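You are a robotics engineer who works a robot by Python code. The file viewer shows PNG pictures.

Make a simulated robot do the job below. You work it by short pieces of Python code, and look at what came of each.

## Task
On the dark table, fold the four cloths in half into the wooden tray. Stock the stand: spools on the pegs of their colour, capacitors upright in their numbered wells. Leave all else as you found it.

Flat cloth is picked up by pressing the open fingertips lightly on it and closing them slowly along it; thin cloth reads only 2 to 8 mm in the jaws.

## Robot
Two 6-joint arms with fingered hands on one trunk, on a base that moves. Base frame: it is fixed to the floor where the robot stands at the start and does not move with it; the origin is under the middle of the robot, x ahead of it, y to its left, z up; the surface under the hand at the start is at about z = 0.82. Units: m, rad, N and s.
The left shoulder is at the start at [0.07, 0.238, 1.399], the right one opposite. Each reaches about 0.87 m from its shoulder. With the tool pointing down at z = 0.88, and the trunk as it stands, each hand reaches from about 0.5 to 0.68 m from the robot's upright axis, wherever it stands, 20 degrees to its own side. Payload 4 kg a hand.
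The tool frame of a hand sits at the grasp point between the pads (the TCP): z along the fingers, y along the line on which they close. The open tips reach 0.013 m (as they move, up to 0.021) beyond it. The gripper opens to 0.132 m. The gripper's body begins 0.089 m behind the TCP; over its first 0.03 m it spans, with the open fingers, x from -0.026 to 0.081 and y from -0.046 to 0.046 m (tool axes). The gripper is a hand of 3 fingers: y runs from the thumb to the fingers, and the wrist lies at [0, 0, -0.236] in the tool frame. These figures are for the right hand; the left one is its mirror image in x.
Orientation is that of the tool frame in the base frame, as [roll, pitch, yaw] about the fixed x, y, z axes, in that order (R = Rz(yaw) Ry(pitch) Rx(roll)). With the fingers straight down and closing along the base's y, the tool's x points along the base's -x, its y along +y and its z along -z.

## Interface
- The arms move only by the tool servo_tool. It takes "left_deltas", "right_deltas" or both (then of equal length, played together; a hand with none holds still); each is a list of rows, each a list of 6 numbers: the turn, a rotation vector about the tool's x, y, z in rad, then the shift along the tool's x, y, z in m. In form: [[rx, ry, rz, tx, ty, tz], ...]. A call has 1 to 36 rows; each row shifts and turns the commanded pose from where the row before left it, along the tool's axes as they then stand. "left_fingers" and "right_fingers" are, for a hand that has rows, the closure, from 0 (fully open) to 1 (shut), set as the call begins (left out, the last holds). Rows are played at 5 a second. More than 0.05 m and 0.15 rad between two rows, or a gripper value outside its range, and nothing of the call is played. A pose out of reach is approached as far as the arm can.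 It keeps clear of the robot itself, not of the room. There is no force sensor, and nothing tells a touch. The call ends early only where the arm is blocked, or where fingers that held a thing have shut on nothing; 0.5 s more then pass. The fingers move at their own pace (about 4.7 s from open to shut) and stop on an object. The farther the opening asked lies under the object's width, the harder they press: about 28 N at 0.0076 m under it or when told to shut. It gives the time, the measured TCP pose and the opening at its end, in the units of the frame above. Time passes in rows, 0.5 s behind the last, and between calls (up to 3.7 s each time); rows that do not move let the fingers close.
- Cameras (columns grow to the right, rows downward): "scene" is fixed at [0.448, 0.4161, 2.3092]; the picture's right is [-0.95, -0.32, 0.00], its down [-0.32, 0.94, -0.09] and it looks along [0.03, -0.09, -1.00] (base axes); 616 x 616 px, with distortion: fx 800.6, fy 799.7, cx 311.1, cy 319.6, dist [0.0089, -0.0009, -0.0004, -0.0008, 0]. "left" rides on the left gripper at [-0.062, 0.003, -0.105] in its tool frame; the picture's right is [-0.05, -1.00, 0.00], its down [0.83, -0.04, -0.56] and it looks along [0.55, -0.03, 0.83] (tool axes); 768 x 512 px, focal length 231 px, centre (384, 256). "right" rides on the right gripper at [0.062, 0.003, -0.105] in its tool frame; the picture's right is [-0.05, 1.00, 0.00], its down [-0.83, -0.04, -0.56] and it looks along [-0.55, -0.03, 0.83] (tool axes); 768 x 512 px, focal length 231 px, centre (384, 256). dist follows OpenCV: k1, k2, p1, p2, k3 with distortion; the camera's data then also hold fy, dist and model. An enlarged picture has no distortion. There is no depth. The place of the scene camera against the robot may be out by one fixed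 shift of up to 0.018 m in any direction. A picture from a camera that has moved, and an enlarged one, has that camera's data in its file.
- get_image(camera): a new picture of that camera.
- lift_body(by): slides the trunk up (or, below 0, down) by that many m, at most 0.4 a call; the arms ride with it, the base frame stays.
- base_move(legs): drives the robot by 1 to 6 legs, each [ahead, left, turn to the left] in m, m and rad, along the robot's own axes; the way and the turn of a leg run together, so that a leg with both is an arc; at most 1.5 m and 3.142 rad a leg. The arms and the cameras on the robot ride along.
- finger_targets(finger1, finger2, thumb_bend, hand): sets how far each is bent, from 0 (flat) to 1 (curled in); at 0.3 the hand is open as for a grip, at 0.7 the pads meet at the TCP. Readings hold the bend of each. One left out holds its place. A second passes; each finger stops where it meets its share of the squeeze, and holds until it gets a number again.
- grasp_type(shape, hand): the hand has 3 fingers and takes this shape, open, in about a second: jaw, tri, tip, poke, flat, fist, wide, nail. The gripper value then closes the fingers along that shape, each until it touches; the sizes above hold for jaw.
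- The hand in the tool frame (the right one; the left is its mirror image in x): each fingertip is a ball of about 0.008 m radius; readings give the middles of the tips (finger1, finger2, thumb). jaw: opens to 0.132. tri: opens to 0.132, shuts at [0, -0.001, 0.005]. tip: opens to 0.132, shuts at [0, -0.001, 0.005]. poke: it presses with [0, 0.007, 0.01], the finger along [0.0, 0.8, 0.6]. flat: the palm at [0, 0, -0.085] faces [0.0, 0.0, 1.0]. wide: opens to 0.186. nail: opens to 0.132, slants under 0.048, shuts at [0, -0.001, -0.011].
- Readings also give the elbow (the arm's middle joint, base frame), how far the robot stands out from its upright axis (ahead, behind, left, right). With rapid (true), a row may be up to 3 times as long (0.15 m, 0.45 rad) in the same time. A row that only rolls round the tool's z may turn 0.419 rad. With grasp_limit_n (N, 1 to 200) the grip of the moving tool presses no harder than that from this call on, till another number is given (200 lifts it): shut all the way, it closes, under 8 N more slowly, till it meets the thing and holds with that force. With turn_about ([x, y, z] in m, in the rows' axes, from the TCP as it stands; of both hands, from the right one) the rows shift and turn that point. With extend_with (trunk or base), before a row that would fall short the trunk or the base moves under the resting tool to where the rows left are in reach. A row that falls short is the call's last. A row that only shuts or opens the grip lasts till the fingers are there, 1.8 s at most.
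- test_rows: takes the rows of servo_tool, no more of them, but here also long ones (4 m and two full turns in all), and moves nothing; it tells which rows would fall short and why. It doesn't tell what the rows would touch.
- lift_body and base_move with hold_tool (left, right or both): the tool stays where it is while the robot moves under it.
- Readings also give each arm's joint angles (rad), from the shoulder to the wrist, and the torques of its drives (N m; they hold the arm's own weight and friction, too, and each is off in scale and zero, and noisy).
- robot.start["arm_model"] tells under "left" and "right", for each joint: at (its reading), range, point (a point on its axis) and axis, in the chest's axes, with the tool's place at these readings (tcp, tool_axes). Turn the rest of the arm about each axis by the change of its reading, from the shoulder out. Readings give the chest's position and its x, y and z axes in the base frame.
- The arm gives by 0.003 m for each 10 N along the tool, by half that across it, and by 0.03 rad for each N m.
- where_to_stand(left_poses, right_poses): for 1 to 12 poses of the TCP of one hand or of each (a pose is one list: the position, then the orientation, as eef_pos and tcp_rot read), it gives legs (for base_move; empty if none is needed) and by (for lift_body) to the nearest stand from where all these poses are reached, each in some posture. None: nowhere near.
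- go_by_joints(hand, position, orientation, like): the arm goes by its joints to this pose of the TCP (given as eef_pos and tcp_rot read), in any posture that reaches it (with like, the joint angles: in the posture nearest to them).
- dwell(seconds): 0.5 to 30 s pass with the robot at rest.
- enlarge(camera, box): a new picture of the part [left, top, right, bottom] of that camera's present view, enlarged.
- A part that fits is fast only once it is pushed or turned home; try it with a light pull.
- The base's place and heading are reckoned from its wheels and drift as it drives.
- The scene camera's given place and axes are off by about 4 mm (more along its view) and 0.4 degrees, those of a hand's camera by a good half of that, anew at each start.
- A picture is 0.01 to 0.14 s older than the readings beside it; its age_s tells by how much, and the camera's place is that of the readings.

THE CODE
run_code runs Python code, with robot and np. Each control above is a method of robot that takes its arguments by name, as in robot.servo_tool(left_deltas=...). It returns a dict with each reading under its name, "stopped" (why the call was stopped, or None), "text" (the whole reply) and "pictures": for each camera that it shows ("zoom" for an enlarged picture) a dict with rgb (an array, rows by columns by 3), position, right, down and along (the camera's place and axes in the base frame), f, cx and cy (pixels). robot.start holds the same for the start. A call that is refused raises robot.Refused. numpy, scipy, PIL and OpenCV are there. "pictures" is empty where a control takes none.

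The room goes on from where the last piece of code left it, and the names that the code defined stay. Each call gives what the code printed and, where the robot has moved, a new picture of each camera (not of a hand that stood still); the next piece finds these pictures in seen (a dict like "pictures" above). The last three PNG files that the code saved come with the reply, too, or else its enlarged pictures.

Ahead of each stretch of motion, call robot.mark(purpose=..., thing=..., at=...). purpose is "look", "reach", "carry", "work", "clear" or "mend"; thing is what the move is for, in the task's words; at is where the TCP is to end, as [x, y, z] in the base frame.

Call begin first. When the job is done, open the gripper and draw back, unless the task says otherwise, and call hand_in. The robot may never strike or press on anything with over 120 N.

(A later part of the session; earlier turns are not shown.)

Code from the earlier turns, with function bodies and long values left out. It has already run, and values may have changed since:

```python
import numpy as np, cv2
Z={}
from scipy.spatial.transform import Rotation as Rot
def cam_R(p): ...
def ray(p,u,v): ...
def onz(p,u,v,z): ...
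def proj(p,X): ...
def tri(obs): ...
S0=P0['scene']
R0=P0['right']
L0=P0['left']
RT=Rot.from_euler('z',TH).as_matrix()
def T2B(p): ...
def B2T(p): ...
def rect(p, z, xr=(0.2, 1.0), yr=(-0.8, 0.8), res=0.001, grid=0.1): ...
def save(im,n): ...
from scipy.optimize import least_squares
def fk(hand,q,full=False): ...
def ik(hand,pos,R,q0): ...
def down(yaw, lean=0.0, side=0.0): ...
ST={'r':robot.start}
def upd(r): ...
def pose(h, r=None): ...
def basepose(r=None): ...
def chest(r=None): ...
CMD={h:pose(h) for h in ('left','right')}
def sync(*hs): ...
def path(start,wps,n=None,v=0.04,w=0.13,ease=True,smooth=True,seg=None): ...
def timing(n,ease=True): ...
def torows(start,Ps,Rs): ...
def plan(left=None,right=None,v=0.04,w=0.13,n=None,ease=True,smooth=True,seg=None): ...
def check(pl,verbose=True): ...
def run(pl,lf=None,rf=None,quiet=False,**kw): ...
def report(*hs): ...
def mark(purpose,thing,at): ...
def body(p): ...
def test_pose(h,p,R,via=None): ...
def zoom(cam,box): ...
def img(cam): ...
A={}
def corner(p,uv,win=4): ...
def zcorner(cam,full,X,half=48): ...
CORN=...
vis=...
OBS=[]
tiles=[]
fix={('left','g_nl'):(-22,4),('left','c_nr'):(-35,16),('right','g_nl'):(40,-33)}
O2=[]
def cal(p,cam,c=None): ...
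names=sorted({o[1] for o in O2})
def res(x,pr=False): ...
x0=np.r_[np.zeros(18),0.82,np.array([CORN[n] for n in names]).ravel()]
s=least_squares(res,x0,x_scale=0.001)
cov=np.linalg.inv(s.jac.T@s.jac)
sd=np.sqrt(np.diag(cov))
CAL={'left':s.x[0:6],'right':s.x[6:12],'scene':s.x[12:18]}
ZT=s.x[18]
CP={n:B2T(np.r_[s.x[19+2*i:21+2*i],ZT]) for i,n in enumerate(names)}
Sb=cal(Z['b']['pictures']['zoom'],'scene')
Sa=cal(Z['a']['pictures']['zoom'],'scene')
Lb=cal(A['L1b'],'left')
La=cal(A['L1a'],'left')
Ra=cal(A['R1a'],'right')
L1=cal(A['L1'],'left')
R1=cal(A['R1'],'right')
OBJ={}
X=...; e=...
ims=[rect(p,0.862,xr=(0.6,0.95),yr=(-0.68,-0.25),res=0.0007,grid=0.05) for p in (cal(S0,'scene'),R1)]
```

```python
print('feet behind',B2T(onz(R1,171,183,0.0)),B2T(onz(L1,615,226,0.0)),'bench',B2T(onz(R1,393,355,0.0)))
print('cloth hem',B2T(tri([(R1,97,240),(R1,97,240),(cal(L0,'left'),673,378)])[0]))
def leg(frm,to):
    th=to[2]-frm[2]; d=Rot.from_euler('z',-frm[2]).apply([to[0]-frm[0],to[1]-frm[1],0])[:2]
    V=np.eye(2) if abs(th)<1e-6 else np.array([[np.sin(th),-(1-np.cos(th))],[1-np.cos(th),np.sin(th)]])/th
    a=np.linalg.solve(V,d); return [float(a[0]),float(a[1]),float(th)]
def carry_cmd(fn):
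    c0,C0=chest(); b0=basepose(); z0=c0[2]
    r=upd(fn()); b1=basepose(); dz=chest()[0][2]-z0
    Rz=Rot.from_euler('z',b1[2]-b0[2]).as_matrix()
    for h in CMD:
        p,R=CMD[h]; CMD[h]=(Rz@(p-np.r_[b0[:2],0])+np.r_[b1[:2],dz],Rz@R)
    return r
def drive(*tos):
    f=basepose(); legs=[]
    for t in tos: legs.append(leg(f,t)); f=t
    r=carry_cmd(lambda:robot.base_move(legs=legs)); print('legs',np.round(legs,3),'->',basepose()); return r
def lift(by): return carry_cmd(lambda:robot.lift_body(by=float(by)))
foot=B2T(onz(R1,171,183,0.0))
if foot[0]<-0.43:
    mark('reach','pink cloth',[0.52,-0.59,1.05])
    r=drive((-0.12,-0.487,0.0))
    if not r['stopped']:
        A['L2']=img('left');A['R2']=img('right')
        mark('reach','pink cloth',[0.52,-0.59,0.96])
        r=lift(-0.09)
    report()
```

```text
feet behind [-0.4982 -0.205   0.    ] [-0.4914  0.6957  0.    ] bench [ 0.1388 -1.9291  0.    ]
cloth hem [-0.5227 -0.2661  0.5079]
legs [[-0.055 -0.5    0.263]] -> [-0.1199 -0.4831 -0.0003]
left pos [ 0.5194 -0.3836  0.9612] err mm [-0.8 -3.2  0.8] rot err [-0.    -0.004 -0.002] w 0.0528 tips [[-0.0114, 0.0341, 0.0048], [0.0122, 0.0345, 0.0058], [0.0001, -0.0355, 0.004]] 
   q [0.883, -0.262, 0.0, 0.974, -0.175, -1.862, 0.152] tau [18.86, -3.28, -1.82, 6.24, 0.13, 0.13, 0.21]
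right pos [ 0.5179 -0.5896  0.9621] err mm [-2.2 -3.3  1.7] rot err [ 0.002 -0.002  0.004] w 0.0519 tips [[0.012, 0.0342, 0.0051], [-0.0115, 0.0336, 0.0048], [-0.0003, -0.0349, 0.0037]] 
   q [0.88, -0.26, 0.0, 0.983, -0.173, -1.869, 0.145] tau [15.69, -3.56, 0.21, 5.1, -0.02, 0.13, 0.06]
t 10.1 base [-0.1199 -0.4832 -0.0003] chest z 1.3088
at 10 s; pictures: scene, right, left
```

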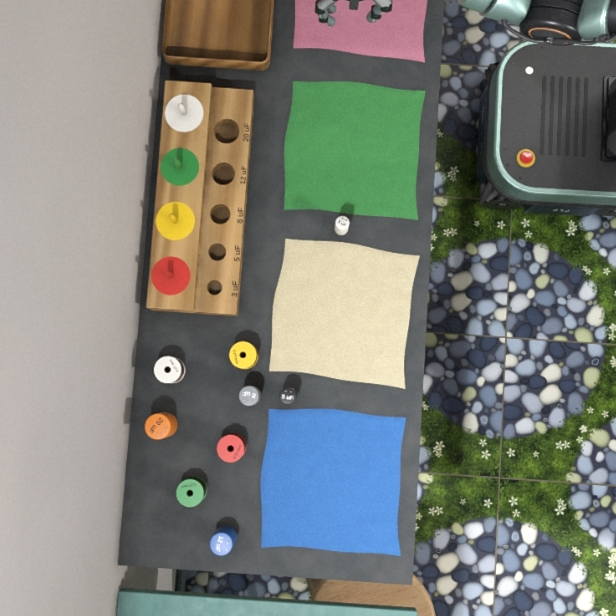

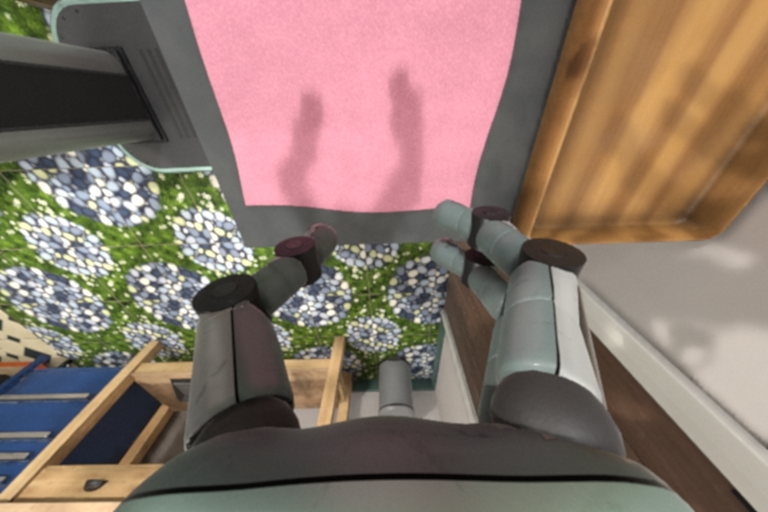

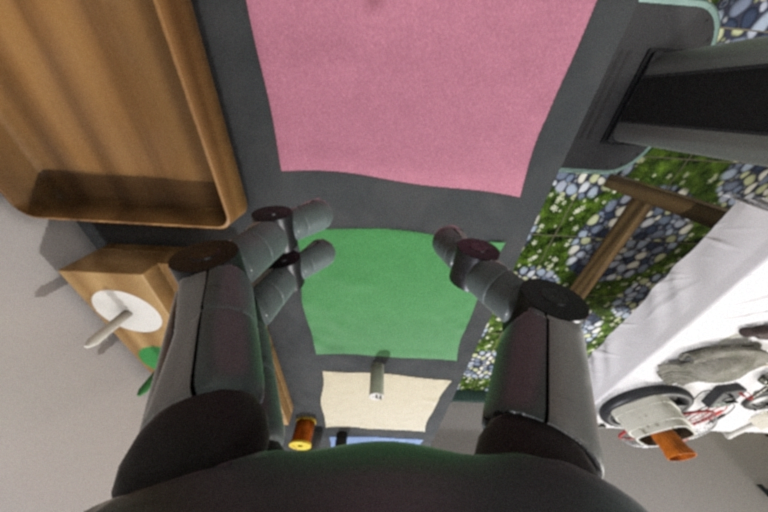

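```python
def hands():
    return cal(img('left'),'left'),cal(img('right'),'right')
def mosaic(L,R,z,xr,yr,ysplit,res=0.0007,grid=0.05):
    a=rect(L,z,xr,yr,res,grid); b=rect(R,z,xr,yr,res,grid); k=int((yr[1]-ysplit)/res); a[:,k:]=b[:,k:]; return a
L3,R3=hands()
save(mosaic(L3,R3,ZT,(0.3,0.92),(-0.7,-0.25),-0.487),'a.png')
save(mosaic(L3,R3,0.857,(0.6,0.92),(-0.7,-0.25),-0.487,res=0.0005),'b.png')
def meas_corner(cam,full,uv,z=None):
    zz,u=zcorner(cam,full,onz(full,uv[0],uv[1],ZT),half=43); zz=cal(zz,cam)
    return zz,u+0.5
M={}
for cam,full,n,uv in (('left',L3,'p_fl',(281,170)),('left',L3,'p_nl',(521,197)),('right',R3,'p_nr',(245,206)),('right',R3,'p_fr',(470,205)),('left',L3,'g_fl',(316,354)),('left',L3,'g_nl',(457,361))):
    zz,u=meas_corner(cam,img(cam),uv); M[n]=(zz,u); X=B2T(onz(zz,*u,ZT)); print(n,X,X-CP[n])
    p2=cal(A['L2' if cam=='left' else 'R2'],cam); u2=corner(p2,proj(p2,T2B(X))[0]-0.5,3)+0.5; print('   tri',B2T(tri([(zz,*u),(p2,*u2)])[0]))
```

```text
p_fl [ 0.6243 -0.3812  0.8215] [-0.0006 -0.0132  0.    ]
   tri [ 0.6254 -0.3805  0.8189]
p_nl [ 0.3721 -0.3675  0.8215] [-0.0004 -0.0115  0.    ]
   tri [ 0.3731 -0.3678  0.8229]
p_nr [ 0.3618 -0.616   0.8215] [-0.0014 -0.0106  0.    ]
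   tri [ 0.36   -0.6172  0.8186]
p_fr [ 0.6134 -0.6304  0.8215] [-0.0021 -0.0113  0.    ]
   tri [ 0.6141 -0.6314  0.8192]
g_fl [ 0.6234 -0.066   0.8215] [ 0.0014 -0.0119  0.    ]
   tri [ 0.6235 -0.0678  0.8225]
g_nl [ 0.3705 -0.0618  0.8215] [ 0.0004 -0.011   0.    ]
   tri [ 0.3703 -0.061   0.8209]
at 10 s; pictures: a.png, b.png
```

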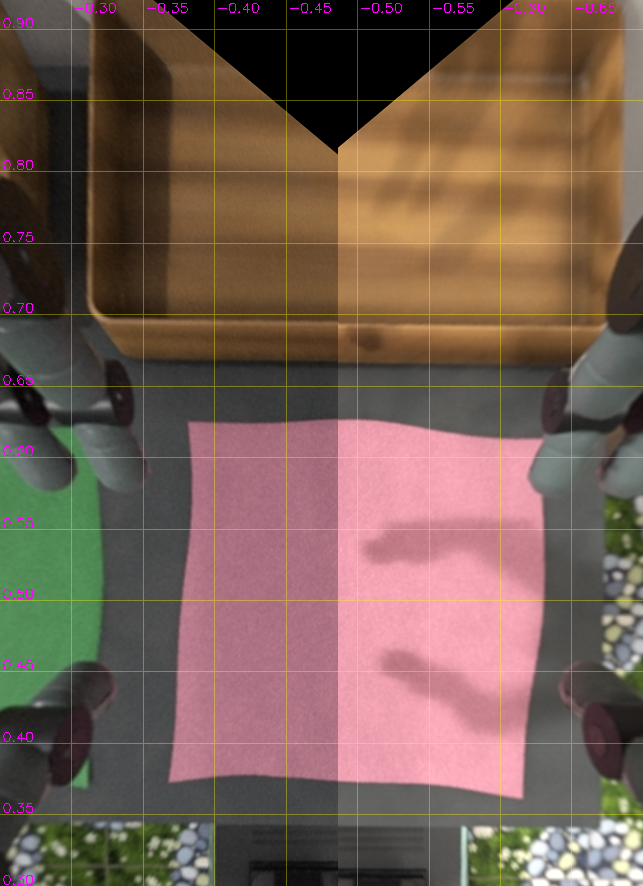

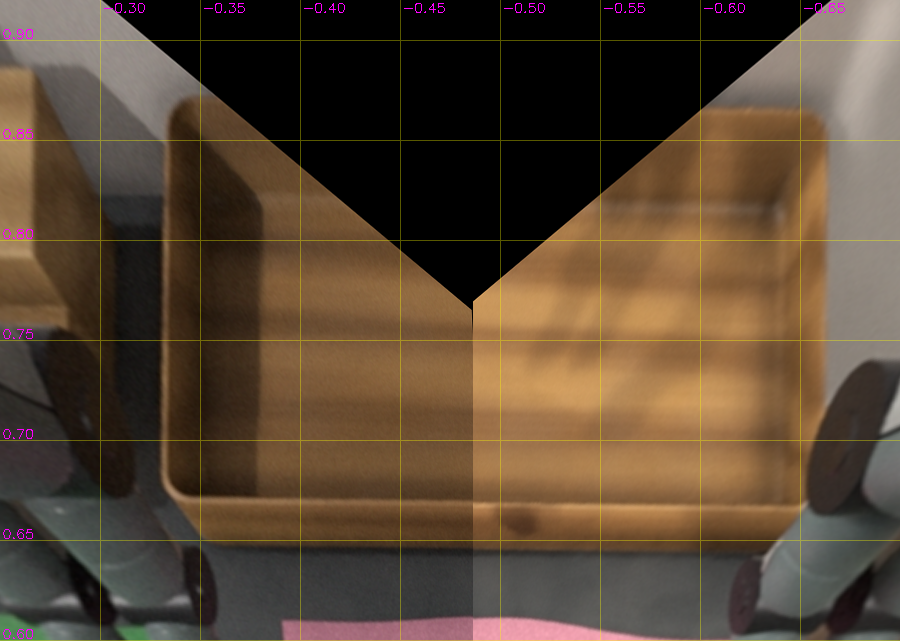

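```python
rng=np.random.default_rng(0)
def internal(h,n=6):
    # pose from which the rows start, from test_rows' fingertip report (moves nothing)
    r0=ST['r']; tips=np.array(r0[h+'_fingertips']); p,R=pose(h); Am=[];Bm=[]
    for i in range(n):
        t=rng.uniform(-1,1,3)*np.array([0.12,0.12,0.12]); 
        r=robot.test_rows(**{h+'_deltas':[[0,0,0]+[float(x) for x in t]]})
        k=[k for k in r if 'fingertips at the last' in k]
        if not k: continue
        Am+=list(tips+t); Bm+=list(np.array(r[k[0]])@RT)
    Am=np.array(Am);Bm=np.array(Bm); Rr,_=Rot.align_vectors(Bm-Bm.mean(0),Am-Am.mean(0)); Rr=Rr.as_matrix()
    return Bm.mean(0)-Rr@Am.mean(0),Rr
for h in ('left','right'):
    p,R=internal(h,10); pm,Rm=pose(h)
    print(h,'internal-measured',np.round((p-pm)*1000,1),Rot.from_matrix(R@Rm.T).as_rotvec(),'internal-mine',np.round((p-CMD[h][0])*1000,1),Rot.from_matrix(R@CMD[h][1].T).as_rotvec())
    CMD[h]=(p,R)
yw=-np.pi/2-0.04
gl=np.array([0.5003,-0.400,0.8325]); gr=np.array([0.4893,-0.607,0.8325]); Rg=down(yw,0.015)
pl=plan(left=[(gl+[0.004,0,0.05],Rg),(gl+[0,0,0.008],Rg),(gl,Rg)],right=[(gr+[0.006,0,0.05],Rg),(gr+[0,0,0.008],Rg),(gr,Rg)],seg=[3,2.5,2],n=8)
check(pl)
```

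```text
left internal-measured [-1.5 -0.7  0.1] [0.0008 0.     0.0005] internal-mine [-2.3 -3.9  0.9] [ 0.0008 -0.0036 -0.0013]
right internal-measured [ 0.4  0.4 -1. ] [ 0.0012 -0.0004 -0.002 ] internal-mine [-1.8 -2.9  0.7] [ 0.0032 -0.0019  0.0022]
left 8 rows; max ik err 0.0000 at 2 q end [ 0.77 -0.26  0.76 -0.19 -1.53  0.15] min [ 0.76 -0.28  0.76 -0.2  -1.83  0.14] max [ 0.86 -0.26  0.97 -0.18 -1.53  0.15]
right 8 rows; max ik err 0.0000 at 4 q end [ 0.68 -0.22  0.92 -0.18 -1.6   0.17] min [ 0.68 -0.26  0.92 -0.18 -1.84  0.15] max [ 0.85 -0.22  1.03 -0.18 -1.6   0.17]
every row is in reach
left fingertips at the last pose, as now bent (base frame): [[0.623, -0.259, 0.828], [0.618, -0.235, 0.828], [0.553, -0.262, 0.828]]
right fingertips at the last pose, as now bent (base frame): [[0.662, -0.439, 0.828], [0.667, -0.462, 0.828], [0.597, -0.466, 0.828]]
at 10 s; pictures: scene
```

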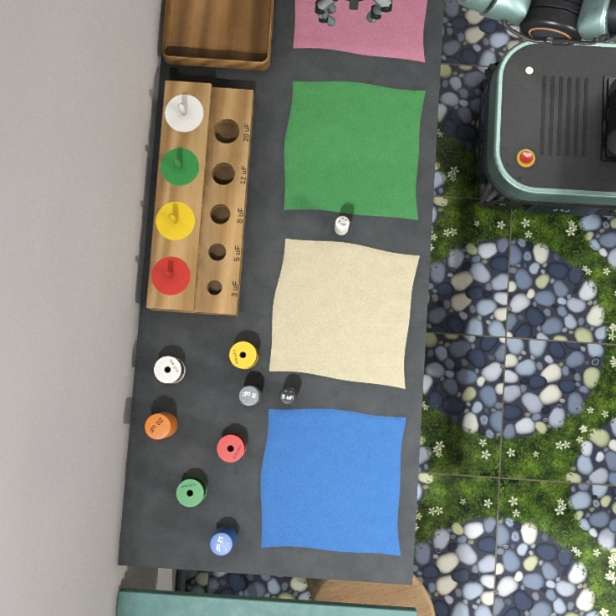

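```python
mark('reach','pink cloth',gr)
r=run(pl)
a=zoom('left',[250,130,530,316]); b=zoom('right',[250,130,530,316])
save(np.vstack([a['rgb'],b['rgb']]),'a.png')
print(r['left_bend'],r['right_bend'])
```

```text
left pos [ 0.5017 -0.4002  0.8344] err mm [ 1.4 -0.2  1.9] rot err [ 0.002 -0.001  0.002] w 0.0531 tips [[-0.0114, 0.0341, 0.0048], [0.0122, 0.0345, 0.0058], [-0.0003, -0.0358, 0.0042]] 
   q [0.777, -0.269, 0.0, 0.749, -0.197, -1.527, 0.159] tau [14.49, -2.07, -1.97, 5.21, 0.17, 0.18, 0.15]
right pos [ 0.4881 -0.6083  0.8347] err mm [-1.2 -1.3  2.2] rot err [-0.002  0.003 -0.002] w 0.0519 tips [[0.012, 0.0342, 0.0051], [-0.0115, 0.0336, 0.0048], [-0.0003, -0.0349, 0.0037]] 
   q [0.679, -0.222, 0.0, 0.935, -0.176, -1.611, 0.171] tau [13.4, -2.79, 0.19, 4.33, 0.13, 0.14, 0.08]
t 11.9 base [-0.12   -0.4831 -0.0003] chest z 1.309
[0.54, 0.54, 0.54] [0.54, 0.54, 0.54]
at 12 s; pictures: scene, right, left, a.png
```

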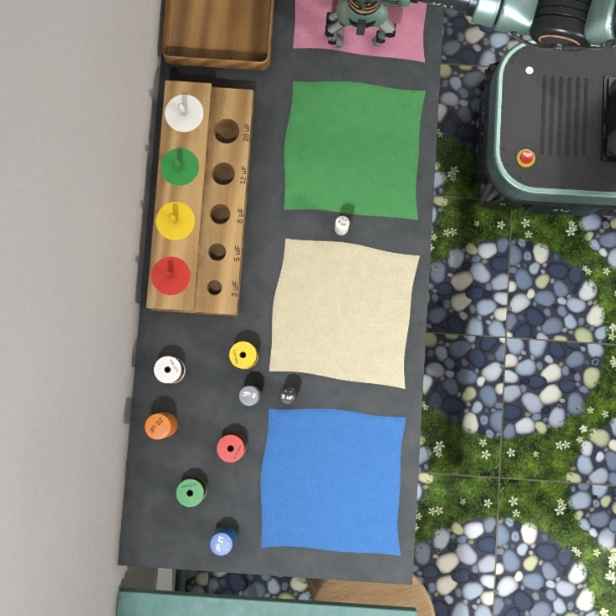

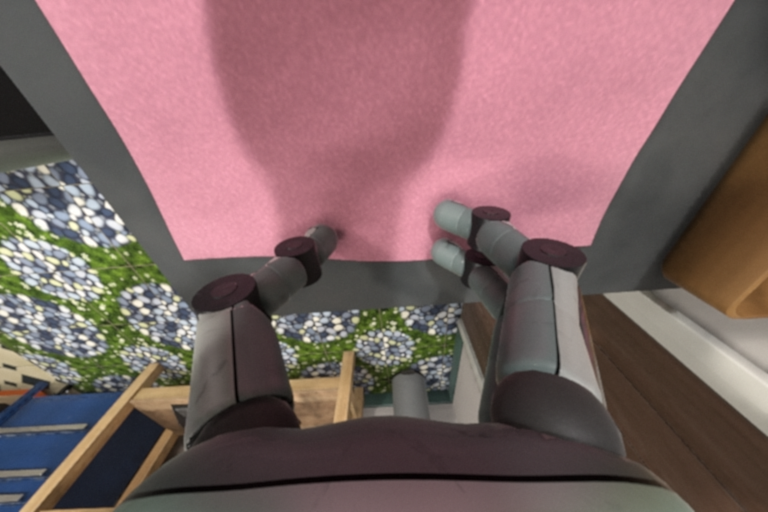

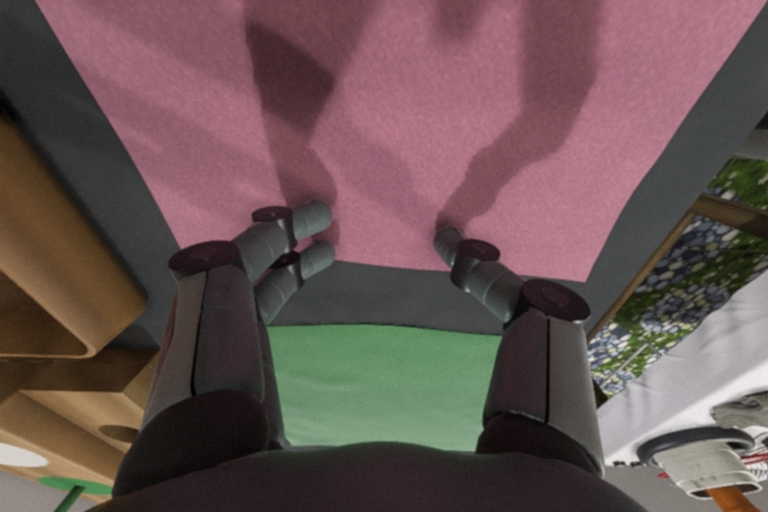

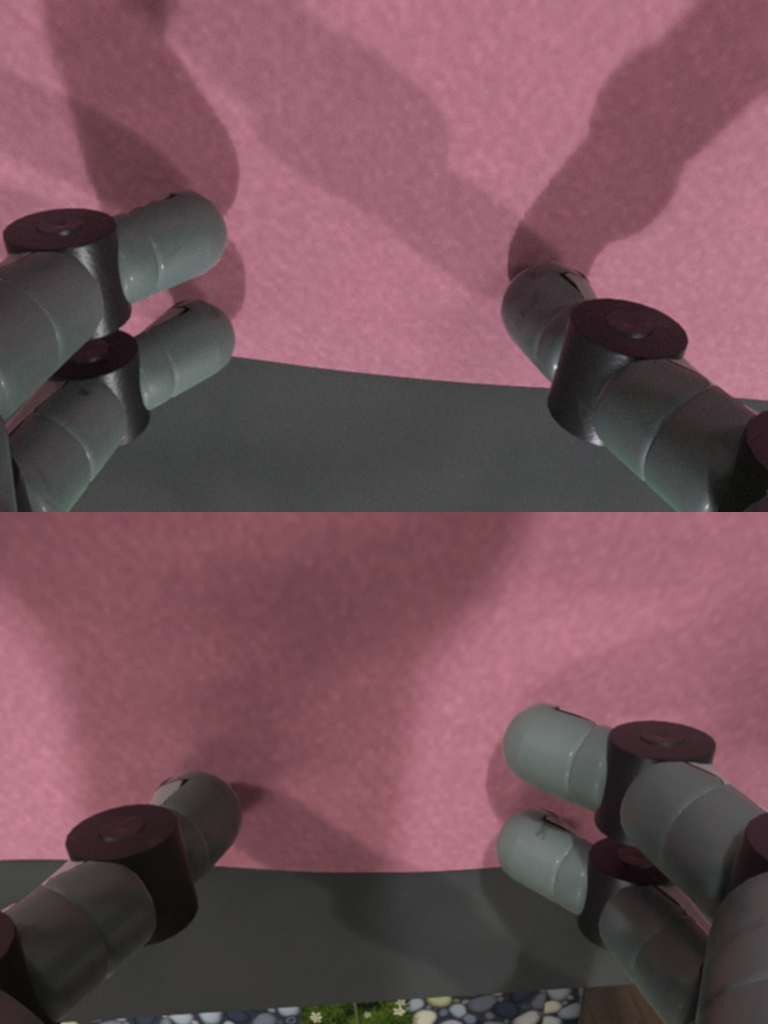

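```python
def hold(n,dl=None,dr=None):
    out={}
    for h,d in (('left',dl),('right',dr)):
        if d is None: continue
        p,R=CMD[h]; Ps=np.array([p+np.array(d,float)]*n); Rs=np.array([R]*n); out[h]=(torows(CMD[h],Ps,Rs),Ps,Rs)
    return out
mark('work','pink cloth',gr)
r=run(hold(10,[0,0,-0.0005],[0,0,-0.001]),lf=1,rf=1)
a=zoom('left',[200,80,570,326]); b=zoom('right',[200,80,570,326])
save(np.vstack([a['rgb'],b['rgb']]),'a.png')
print(r['left_bend'],r['right_bend'])
```

```text
left pos [ 0.5014 -0.4005  0.8325] err mm [ 1.1 -0.5  0.5] rot err [ 0.001 -0.001  0.003] w 0.009 tips [[-0.0123, -0.007, 0.0007], [0.0118, -0.003, -0.0001], [-0.0005, -0.0169, 0.0011]] 
   q [0.775, -0.269, 0.0, 0.747, -0.194, -1.524, 0.161] tau [16.61, -1.55, -1.66, 5.39, -0.41, 0.04, 0.13]
right pos [ 0.4892 -0.6079  0.8345] err mm [-0.1 -0.9  3. ] rot err [ 0.001 -0.003 -0.004] w 0.0 tips [[0.0113, 0.0038, 0.0048], [-0.0122, 0.0045, 0.0033], [0.0002, -0.0081, 0.0044]] 
   q [0.677, -0.222, 0.0, 0.939, -0.175, -1.607, 0.171] tau [11.37, -2.22, 0.2, 3.59, -0.22, -0.25, 0.02]
t 17.5 base [-0.1199 -0.4832 -0.0003] chest z 1.3088
[0.76, 0.75, 0.63] [0.72, 0.71, 0.7]
at 18 s; pictures: scene, right, left, a.png
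```

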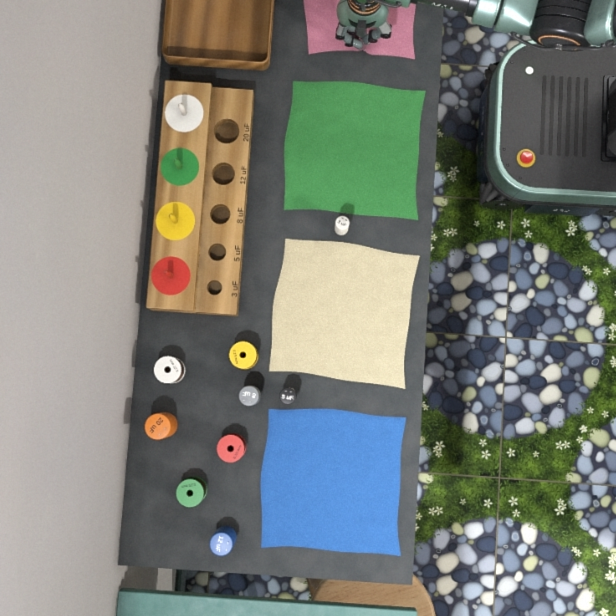

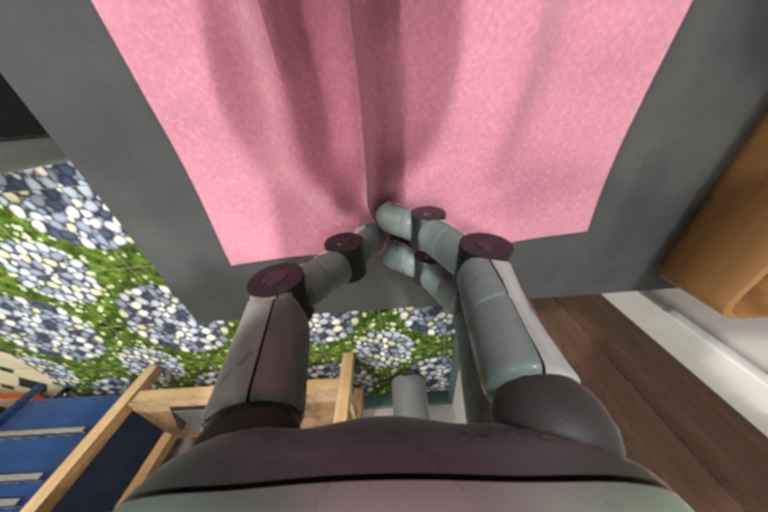

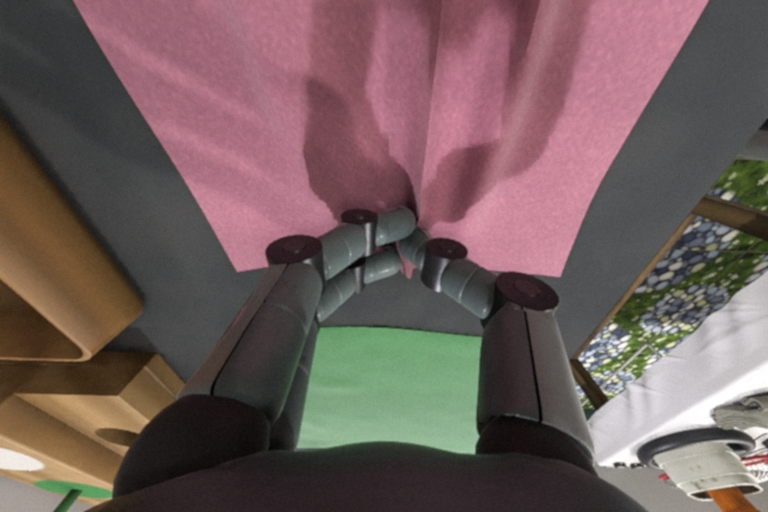

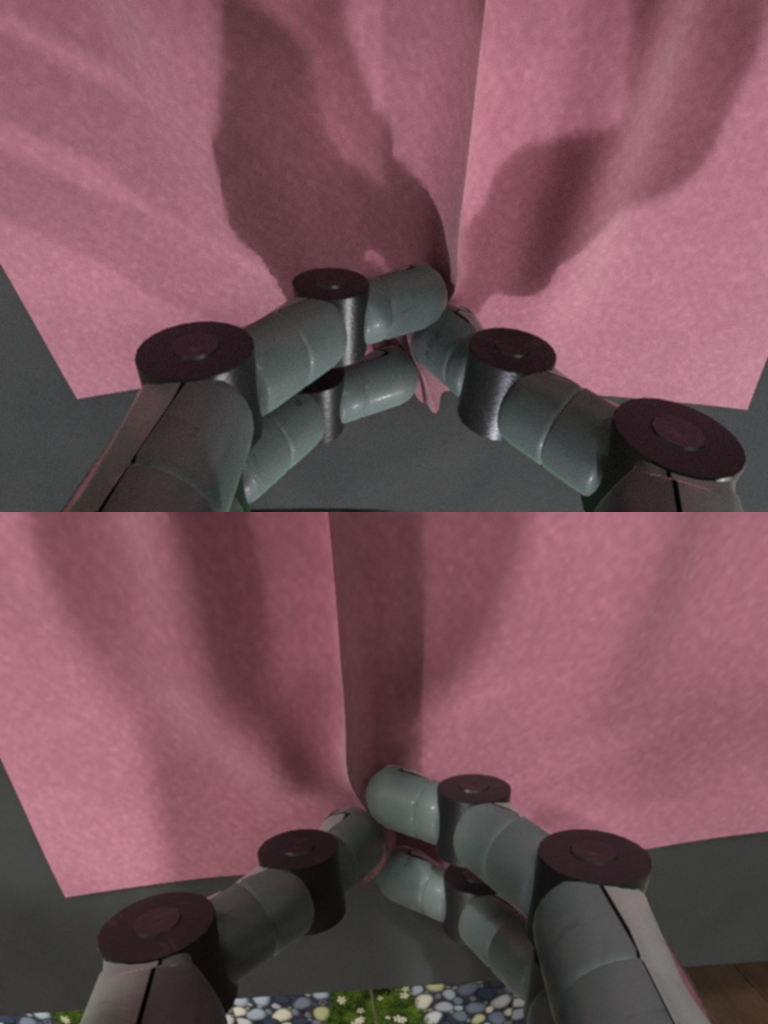

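```python
pL,pR=CMD['left'][0],CMD['right'][0]
pl=plan(left=[(pL+[0.003,0,0.06],Rg)],right=[(pR+[0.003,0,0.06],Rg)],n=6)
mark('work','pink cloth',pl['right'][1][-1])
r=run(pl)
```

```text
left pos [ 0.5046 -0.4001  0.8912] err mm [ 1.3 -0.1 -0.8] rot err [ 0.001 -0.001  0.003] w 0.0075 tips [[-0.0123, -0.007, 0.0007], [0.0125, -0.003, 0.001], [0.0004, -0.0156, 0.0008]] 
   q [0.775, -0.288, 0.0, 0.934, -0.213, -1.707, 0.136] tau [18.14, -1.92, -1.88, 6.67, -0.32, -0.04, 0.13]
right pos [ 0.4921 -0.6074  0.8917] err mm [-0.2 -0.4  0.2] rot err [-0.003  0.002 -0.002] w 0.0 tips [[0.0113, 0.0038, 0.0048], [-0.0122, 0.0045, 0.0033], [0.0002, -0.0081, 0.0044]] 
   q [0.7, -0.239, 0.0, 1.08, -0.19, -1.775, 0.154] tau [14.93, -1.79, 0.2, 5.78, -0.36, -0.12, 0.02]
t 19.1 base [-0.1199 -0.4832 -0.0003] chest z 1.3088
at 19 s; pictures: scene, right, left
```

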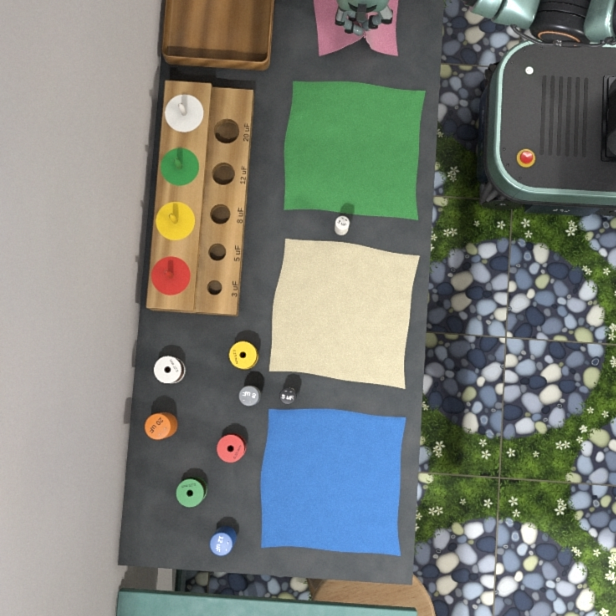

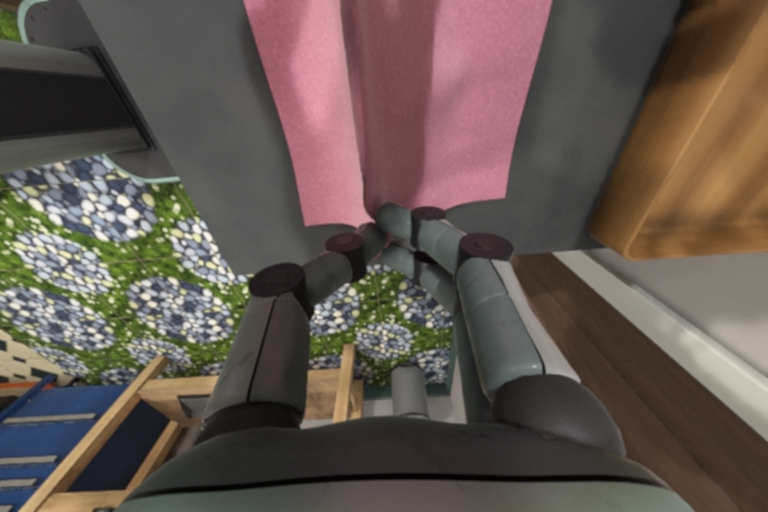

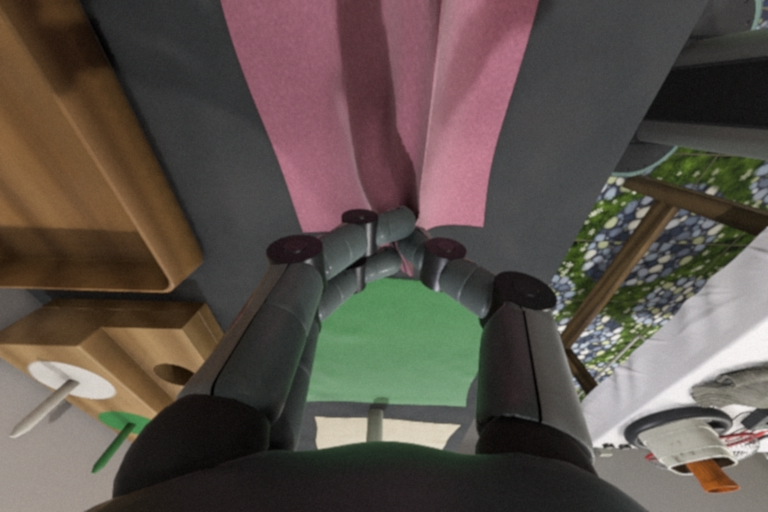

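```python
L4,R4=hands()
for n,p,uv in (('fl',L4,(303,232)),('nl',L4,(484,226)),('nr',R4,(304,225)),('fr',R4,(507,198))):
    u=corner(p,uv,3)+.5; print(n,B2T(onz(p,*u,ZT)))
for h in ('left','right'):
    p,R=pose(h); t=np.array(ST['r'][h+'_fingertips']); print(h,p+R@((t[0]+t[1])/4+t[2]/2))
z=zoom('scene',[290,0,430,100])
save(mosaic(L4,R4,ZT,(0.35,0.65),(-0.7,-0.3),-0.505),'a.png'); save(z['rgb'],'b.png')
```

```text
fl [ 0.5728 -0.3675  0.8215]
nl [ 0.4233 -0.3772  0.8215]
nr [ 0.4243 -0.6256  0.8215]
fr [ 0.5888 -0.6168  0.8215]
left [ 0.4944 -0.3995  0.8902]
right [ 0.4901 -0.6074  0.8874]
at 19 s; pictures: a.png, b.png
```

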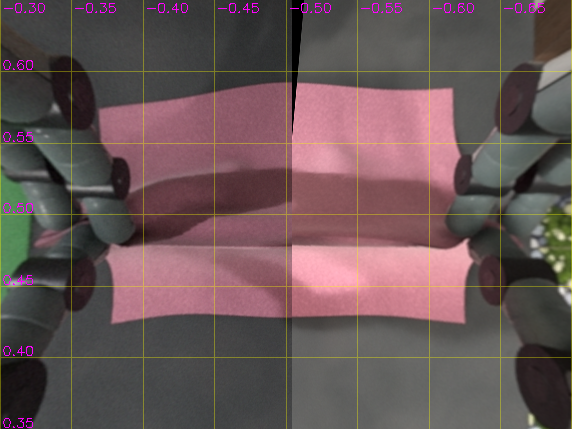

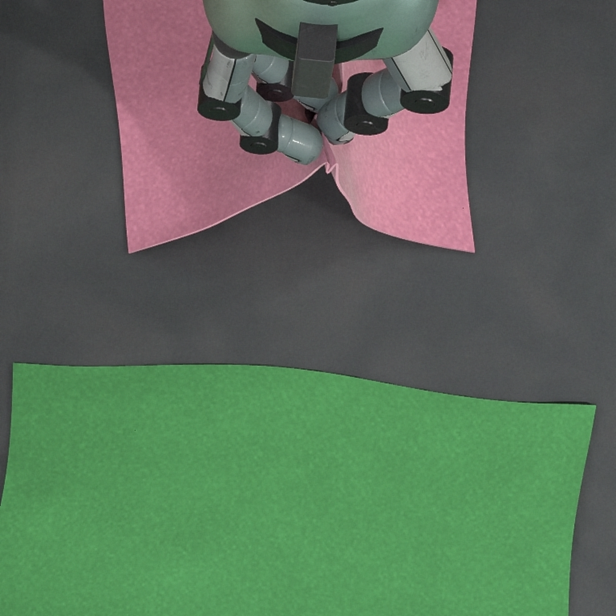

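```python
yw=-np.pi/2
def two(wps,dl=0.0,dr=0.0,half=0.1037):
    # wps: (x, y middle, z, lean)
    return dict(left=[(np.array([x+dl,y+half,z]),down(yw,le)) for x,y,z,le in wps],right=[(np.array([x+dr,y-half,z]),down(yw,le)) for x,y,z,le in wps])
pl=plan(**two([(0.517,-0.499,0.95,0.05),(0.56,-0.488,0.99,0.2),(0.62,-0.484,0.995,0.4)],dl=0.008),v=0.022,w=0.07)
check(pl)
t=robot.test_rows(left_deltas=pl['left'][0],right_deltas=pl['right'][0])['text']
if 'short' not in t:
    mark('carry','pink cloth',pl['right'][1][-1])
    r=run(pl)
```

```text
left 11 rows; max ik err 0.0000 at 7 q end [ 0.98 -0.24  0.84 -0.2  -1.43  0.16] min [ 0.78 -0.29  0.84 -0.21 -1.79  0.13] max [ 0.98 -0.24  0.99 -0.19 -1.43  0.16]
right 11 rows; max ik err 0.0000 at 3 q end [ 0.95 -0.26  0.89 -0.22 -1.46  0.16] min [ 0.71 -0.27  0.89 -0.22 -1.83  0.12] max [ 0.95 -0.24  1.09 -0.19 -1.46  0.16]
every row is in reach
left fingertips at the last pose, as now bent (base frame): [[0.703, -0.215, 0.991], [0.7, -0.191, 0.992], [0.692, -0.206, 0.987]]
right fingertips at the last pose, as now bent (base frame): [[0.755, -0.391, 0.992], [0.762, -0.414, 0.993], [0.747, -0.406, 0.988]]
left pos [ 0.63   -0.3806  0.9941] err mm [ 2.  -0.3 -0.9] rot err [0.002 0.    0.005] w 0.0075 tips [[-0.0123, -0.0083, 0.0011], [0.0125, -0.003, 0.001], [0.0004, -0.0156, 0.0008]] 
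   q [0.984, -0.243, 0.0, 0.836, -0.208, -1.435, 0.169] tau [20.79, -0.59, -1.97, 6.86, -0.28, 0.38, 0.16]
right pos [ 0.6197 -0.588   0.9953] err mm [-0.3 -0.3  0.3] rot err [-0.004  0.     0.002] w 0.0 tips [[0.0113, 0.0038, 0.0048], [-0.0122, 0.0045, 0.0033], [0.0002, -0.0081, 0.0044]] 
   q [0.941, -0.258, 0.0, 0.918, -0.225, -1.473, 0.152] tau [16.43, -2.16, 0.21, 5.99, -0.48, 0.24, 0.01]
t 22.0 base [-0.1199 -0.4832 -0.0003] chest z 1.3088
at 22 s; pictures: scene, right, left
```

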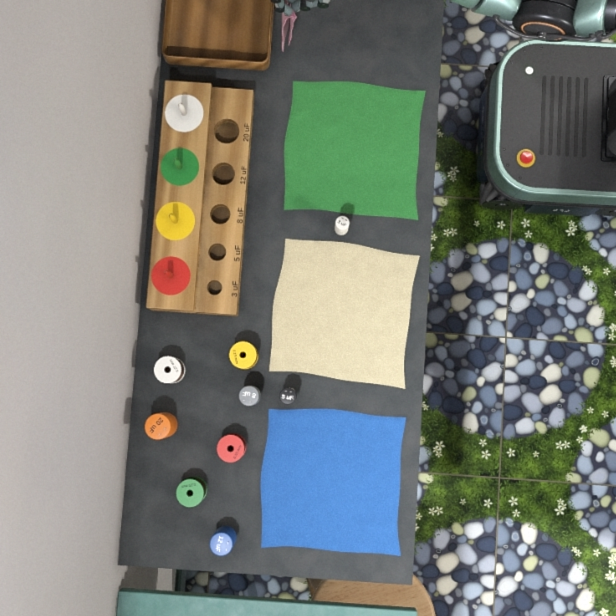

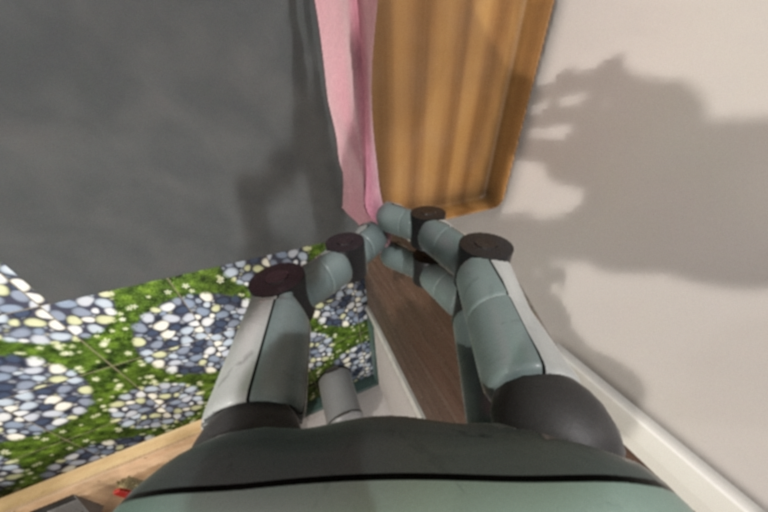

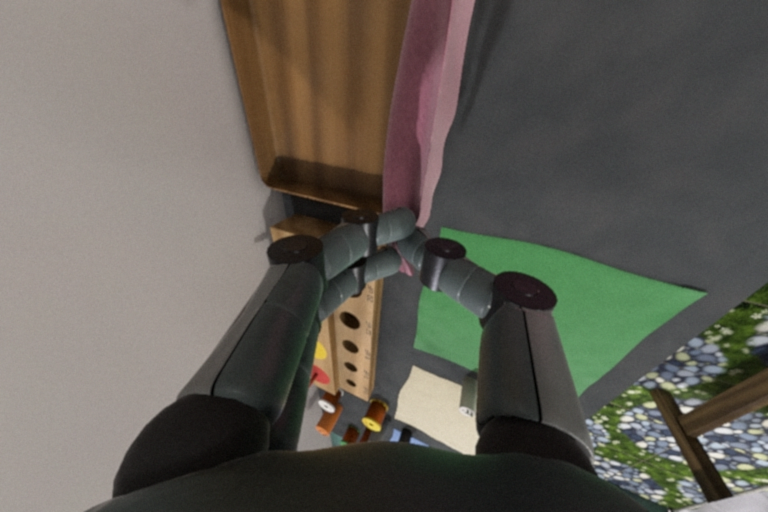

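```python
z0=zoom('scene',[240,0,343,103])
mark('carry','pink cloth',[0.808,-0.606,0.995])
r=drive((0.068,-0.502,0.0))
report()
z1=zoom('scene',[150,0,280,110])
save(np.hstack([z0['rgb'],z1['rgb']]),'a.png')
```

```text
legs [[ 0.188 -0.019  0.   ]] -> [ 0.0692 -0.5049 -0.0003]
left pos [ 0.8169 -0.3992  0.9942] err mm [-0.2  2.8 -0.8] rot err [0.002 0.    0.005] w 0.0075 tips [[-0.0123, -0.0083, 0.0011], [0.0125, -0.003, 0.001], [0.0004, -0.0156, 0.0008]] 
   q [0.983, -0.243, 0.0, 0.841, -0.208, -1.438, 0.168] tau [19.98, -1.51, -1.65, 7.06, -0.42, 0.26, 0.13]
right pos [ 0.8072 -0.6066  0.9951] err mm [-1.9  2.9  0.1] rot err [-0.004  0.002  0.002] w 0.0 tips [[0.0113, 0.0038, 0.0048], [-0.0122, 0.0045, 0.0033], [0.0002, -0.0081, 0.0044]] 
   q [0.942, -0.258, 0.0, 0.916, -0.223, -1.473, 0.152] tau [16.5, -2.18, 0.22, 6.02, -0.52, 0.27, 0.01]
t 25.0 base [ 0.0692 -0.5049 -0.0003] chest z 1.3088
at 26 s; pictures: scene, right, left, a.png
```

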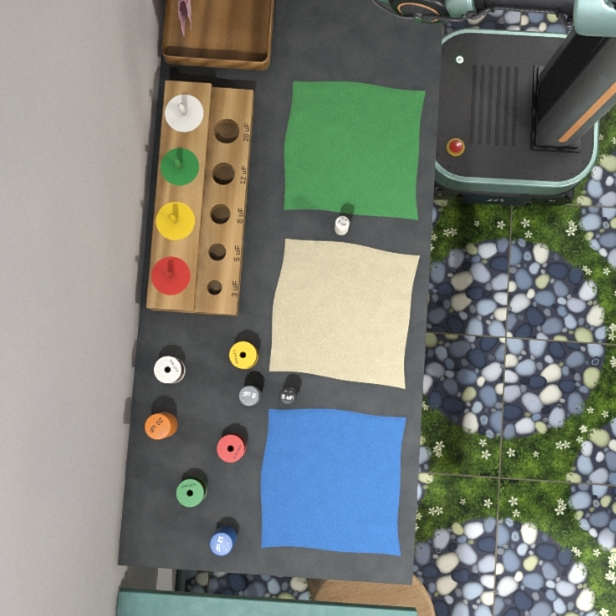

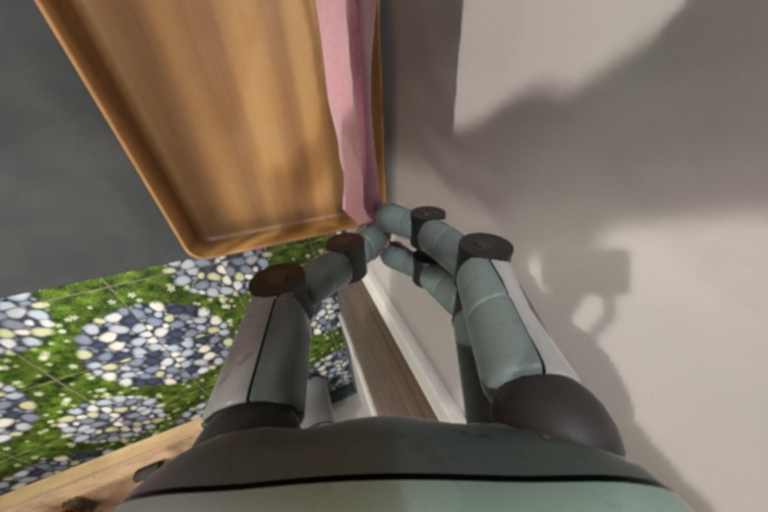

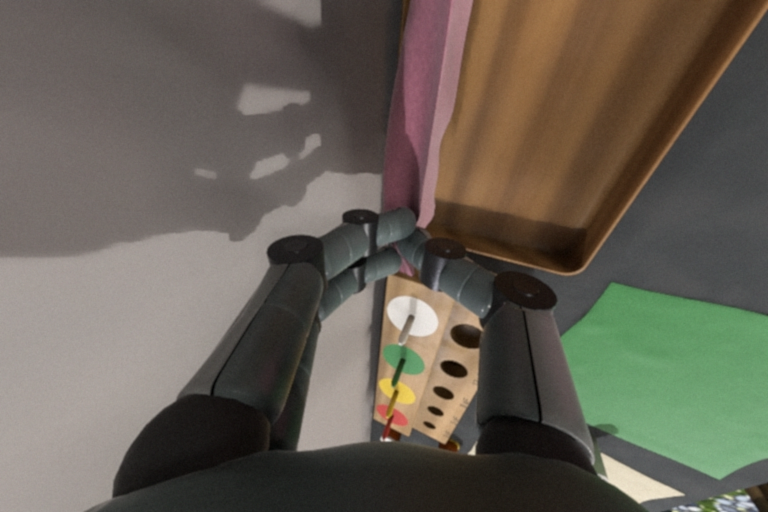

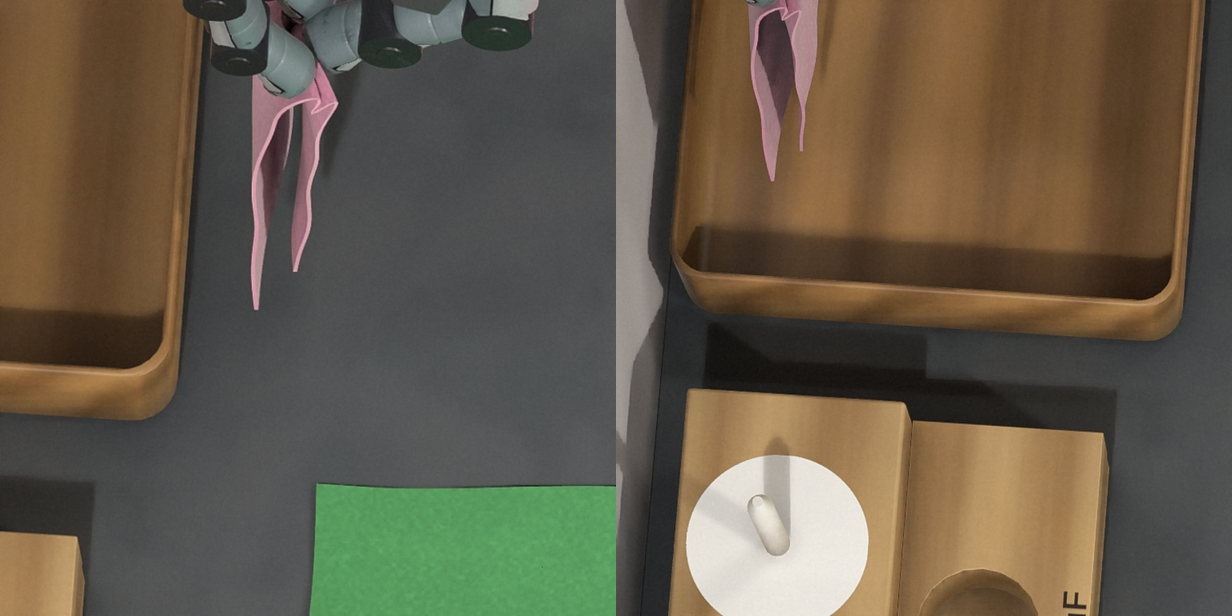

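```python
L5,R5=hands()
print('rim',B2T(onz(R5,197,256,0.857)),B2T(onz(L5,574,272,0.857)))
for h in ('left','right'): CMD[h]=internal(h)
yc=-0.5025
LAY=[(0.832,yc,0.962,0.48),(0.820,yc,0.932,0.44),(0.770,yc,0.884,0.30),(0.732,yc,0.856,0.19),(0.713,yc,0.848,0.14)]
pl=plan(**two(LAY,dl=0.008),v=0.015,w=0.06)
check(pl)
t=robot.test_rows(left_deltas=pl['left'][0],right_deltas=pl['right'][0])['text']
if 'short' not in t:
    mark('work','pink cloth',pl['right'][1][-1])
    r=run(pl)
    z1=zoom('scene',[150,0,280,110])
```

```text
rim [ 0.6716 -0.6564  0.857 ] [ 0.6744 -0.3371  0.857 ]
left 16 rows; max ik err 0.0000 at 2 q end [ 0.76 -0.23  0.82 -0.19 -1.46  0.16] min [ 0.76 -0.23  0.63 -0.2  -1.46  0.16] max [ 1.02 -0.22  0.82 -0.19 -1.19  0.19]
right 16 rows; max ik err 0.0000 at 8 q end [ 0.73 -0.26  0.87 -0.22 -1.48  0.16] min [ 0.73 -0.26  0.7  -0.23 -1.48  0.16] max [ 0.98 -0.24  0.87 -0.21 -1.22  0.19]
every row is in reach
left fingertips at the last pose, as now bent (base frame): [[0.796, -0.209, 0.846], [0.794, -0.185, 0.847], [0.785, -0.2, 0.845]]
right fingertips at the last pose, as now bent (base frame): [[0.848, -0.385, 0.843], [0.855, -0.408, 0.845], [0.839, -0.4, 0.843]]
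left pos [ 0.7223 -0.3991  0.8467] err mm [ 1.3 -0.3 -1.3] rot err [-0.002 -0.003  0.003] w 0.0075 tips [[-0.0111, -0.007, 0.001], [0.0125, -0.003, 0.001], [0.0004, -0.0156, 0.0008]] 
   q [0.759, -0.237, 0.0, 0.826, -0.194, -1.454, 0.168] tau [18.71, -2.01, -1.86, 6.69, -0.4, 0.1, 0.15]
right pos [ 0.7121 -0.6065  0.8481] err mm [-0.9 -0.3  0.1] rot err [-0.002  0.    -0.002] w 0.0 tips [[0.0113, 0.0038, 0.0048], [-0.0122, 0.0045, 0.0033], [0.0002, -0.0081, 0.0044]] 
   q [0.719, -0.257, 0.0, 0.894, -0.216, -1.489, 0.159] tau [15.22, -2.83, 0.25, 5.19, -0.36, -0.06, 0.05]
t 29.4 base [ 0.0691 -0.5049 -0.0003] chest z 1.3088
at 30 s; pictures: scene, right, left, 202_zoom.png
```

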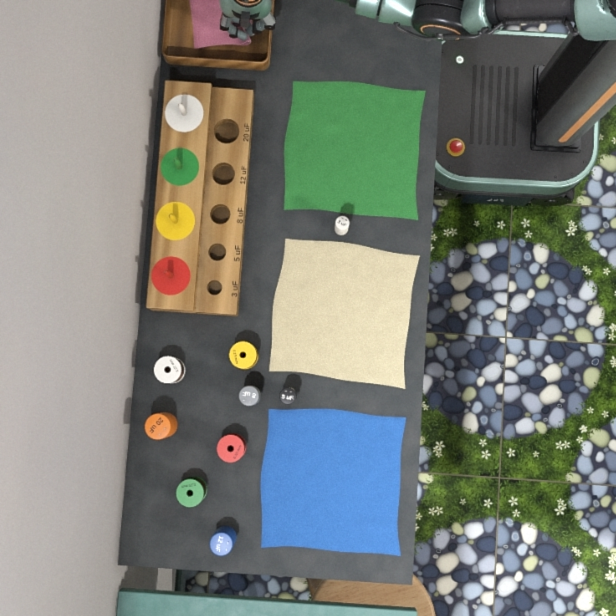

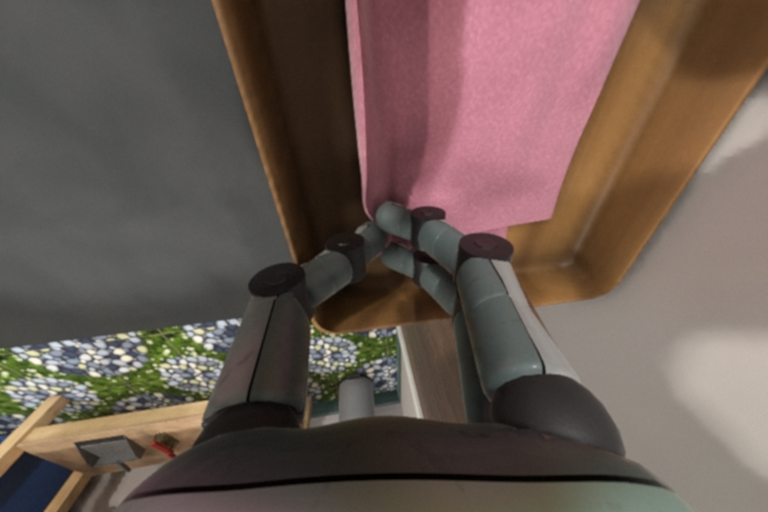

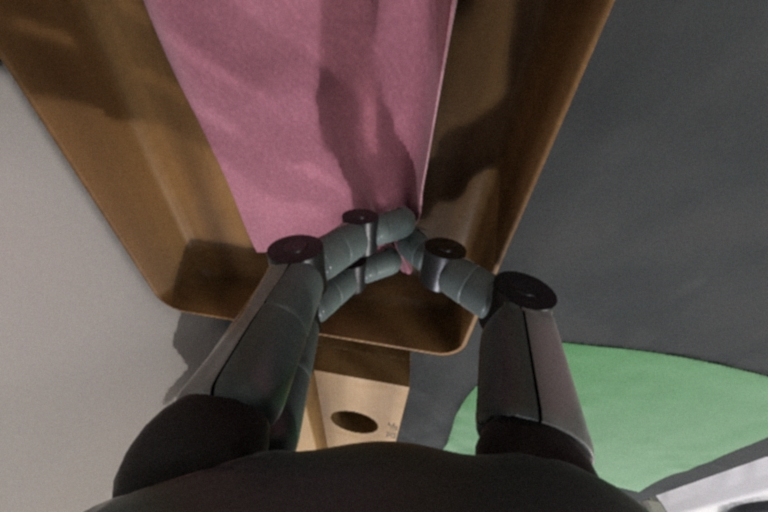

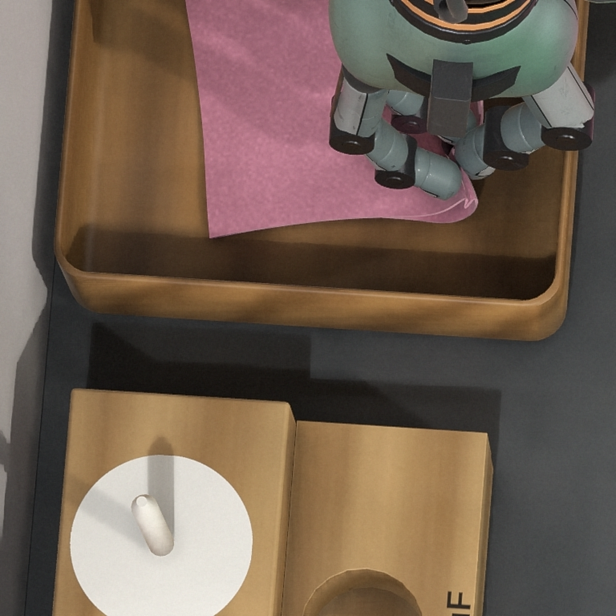

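```python
L6,R6=hands()
for n,p,uv in (('up r',R6,(552,219)),('low r',R6,(507,228)),('up l',L6,(255,251))):
    print(n,B2T(onz(p,*uv,0.828)))
a=zoom('right',[340,130,620,316]); b=zoom('left',[200,130,480,316])
save(np.vstack([a['rgb'],b['rgb']]),'a.png')
save(mosaic(L6,R6,0.828,(0.66,0.88),(-0.68,-0.32),-0.5025,res=0.0004),'b.png')
```

```text
up r [ 0.8287 -0.6147  0.828 ]
low r [ 0.7974 -0.6176  0.828 ]
up l [ 0.8141 -0.3699  0.828 ]
at 30 s; pictures: a.png, b.png
```

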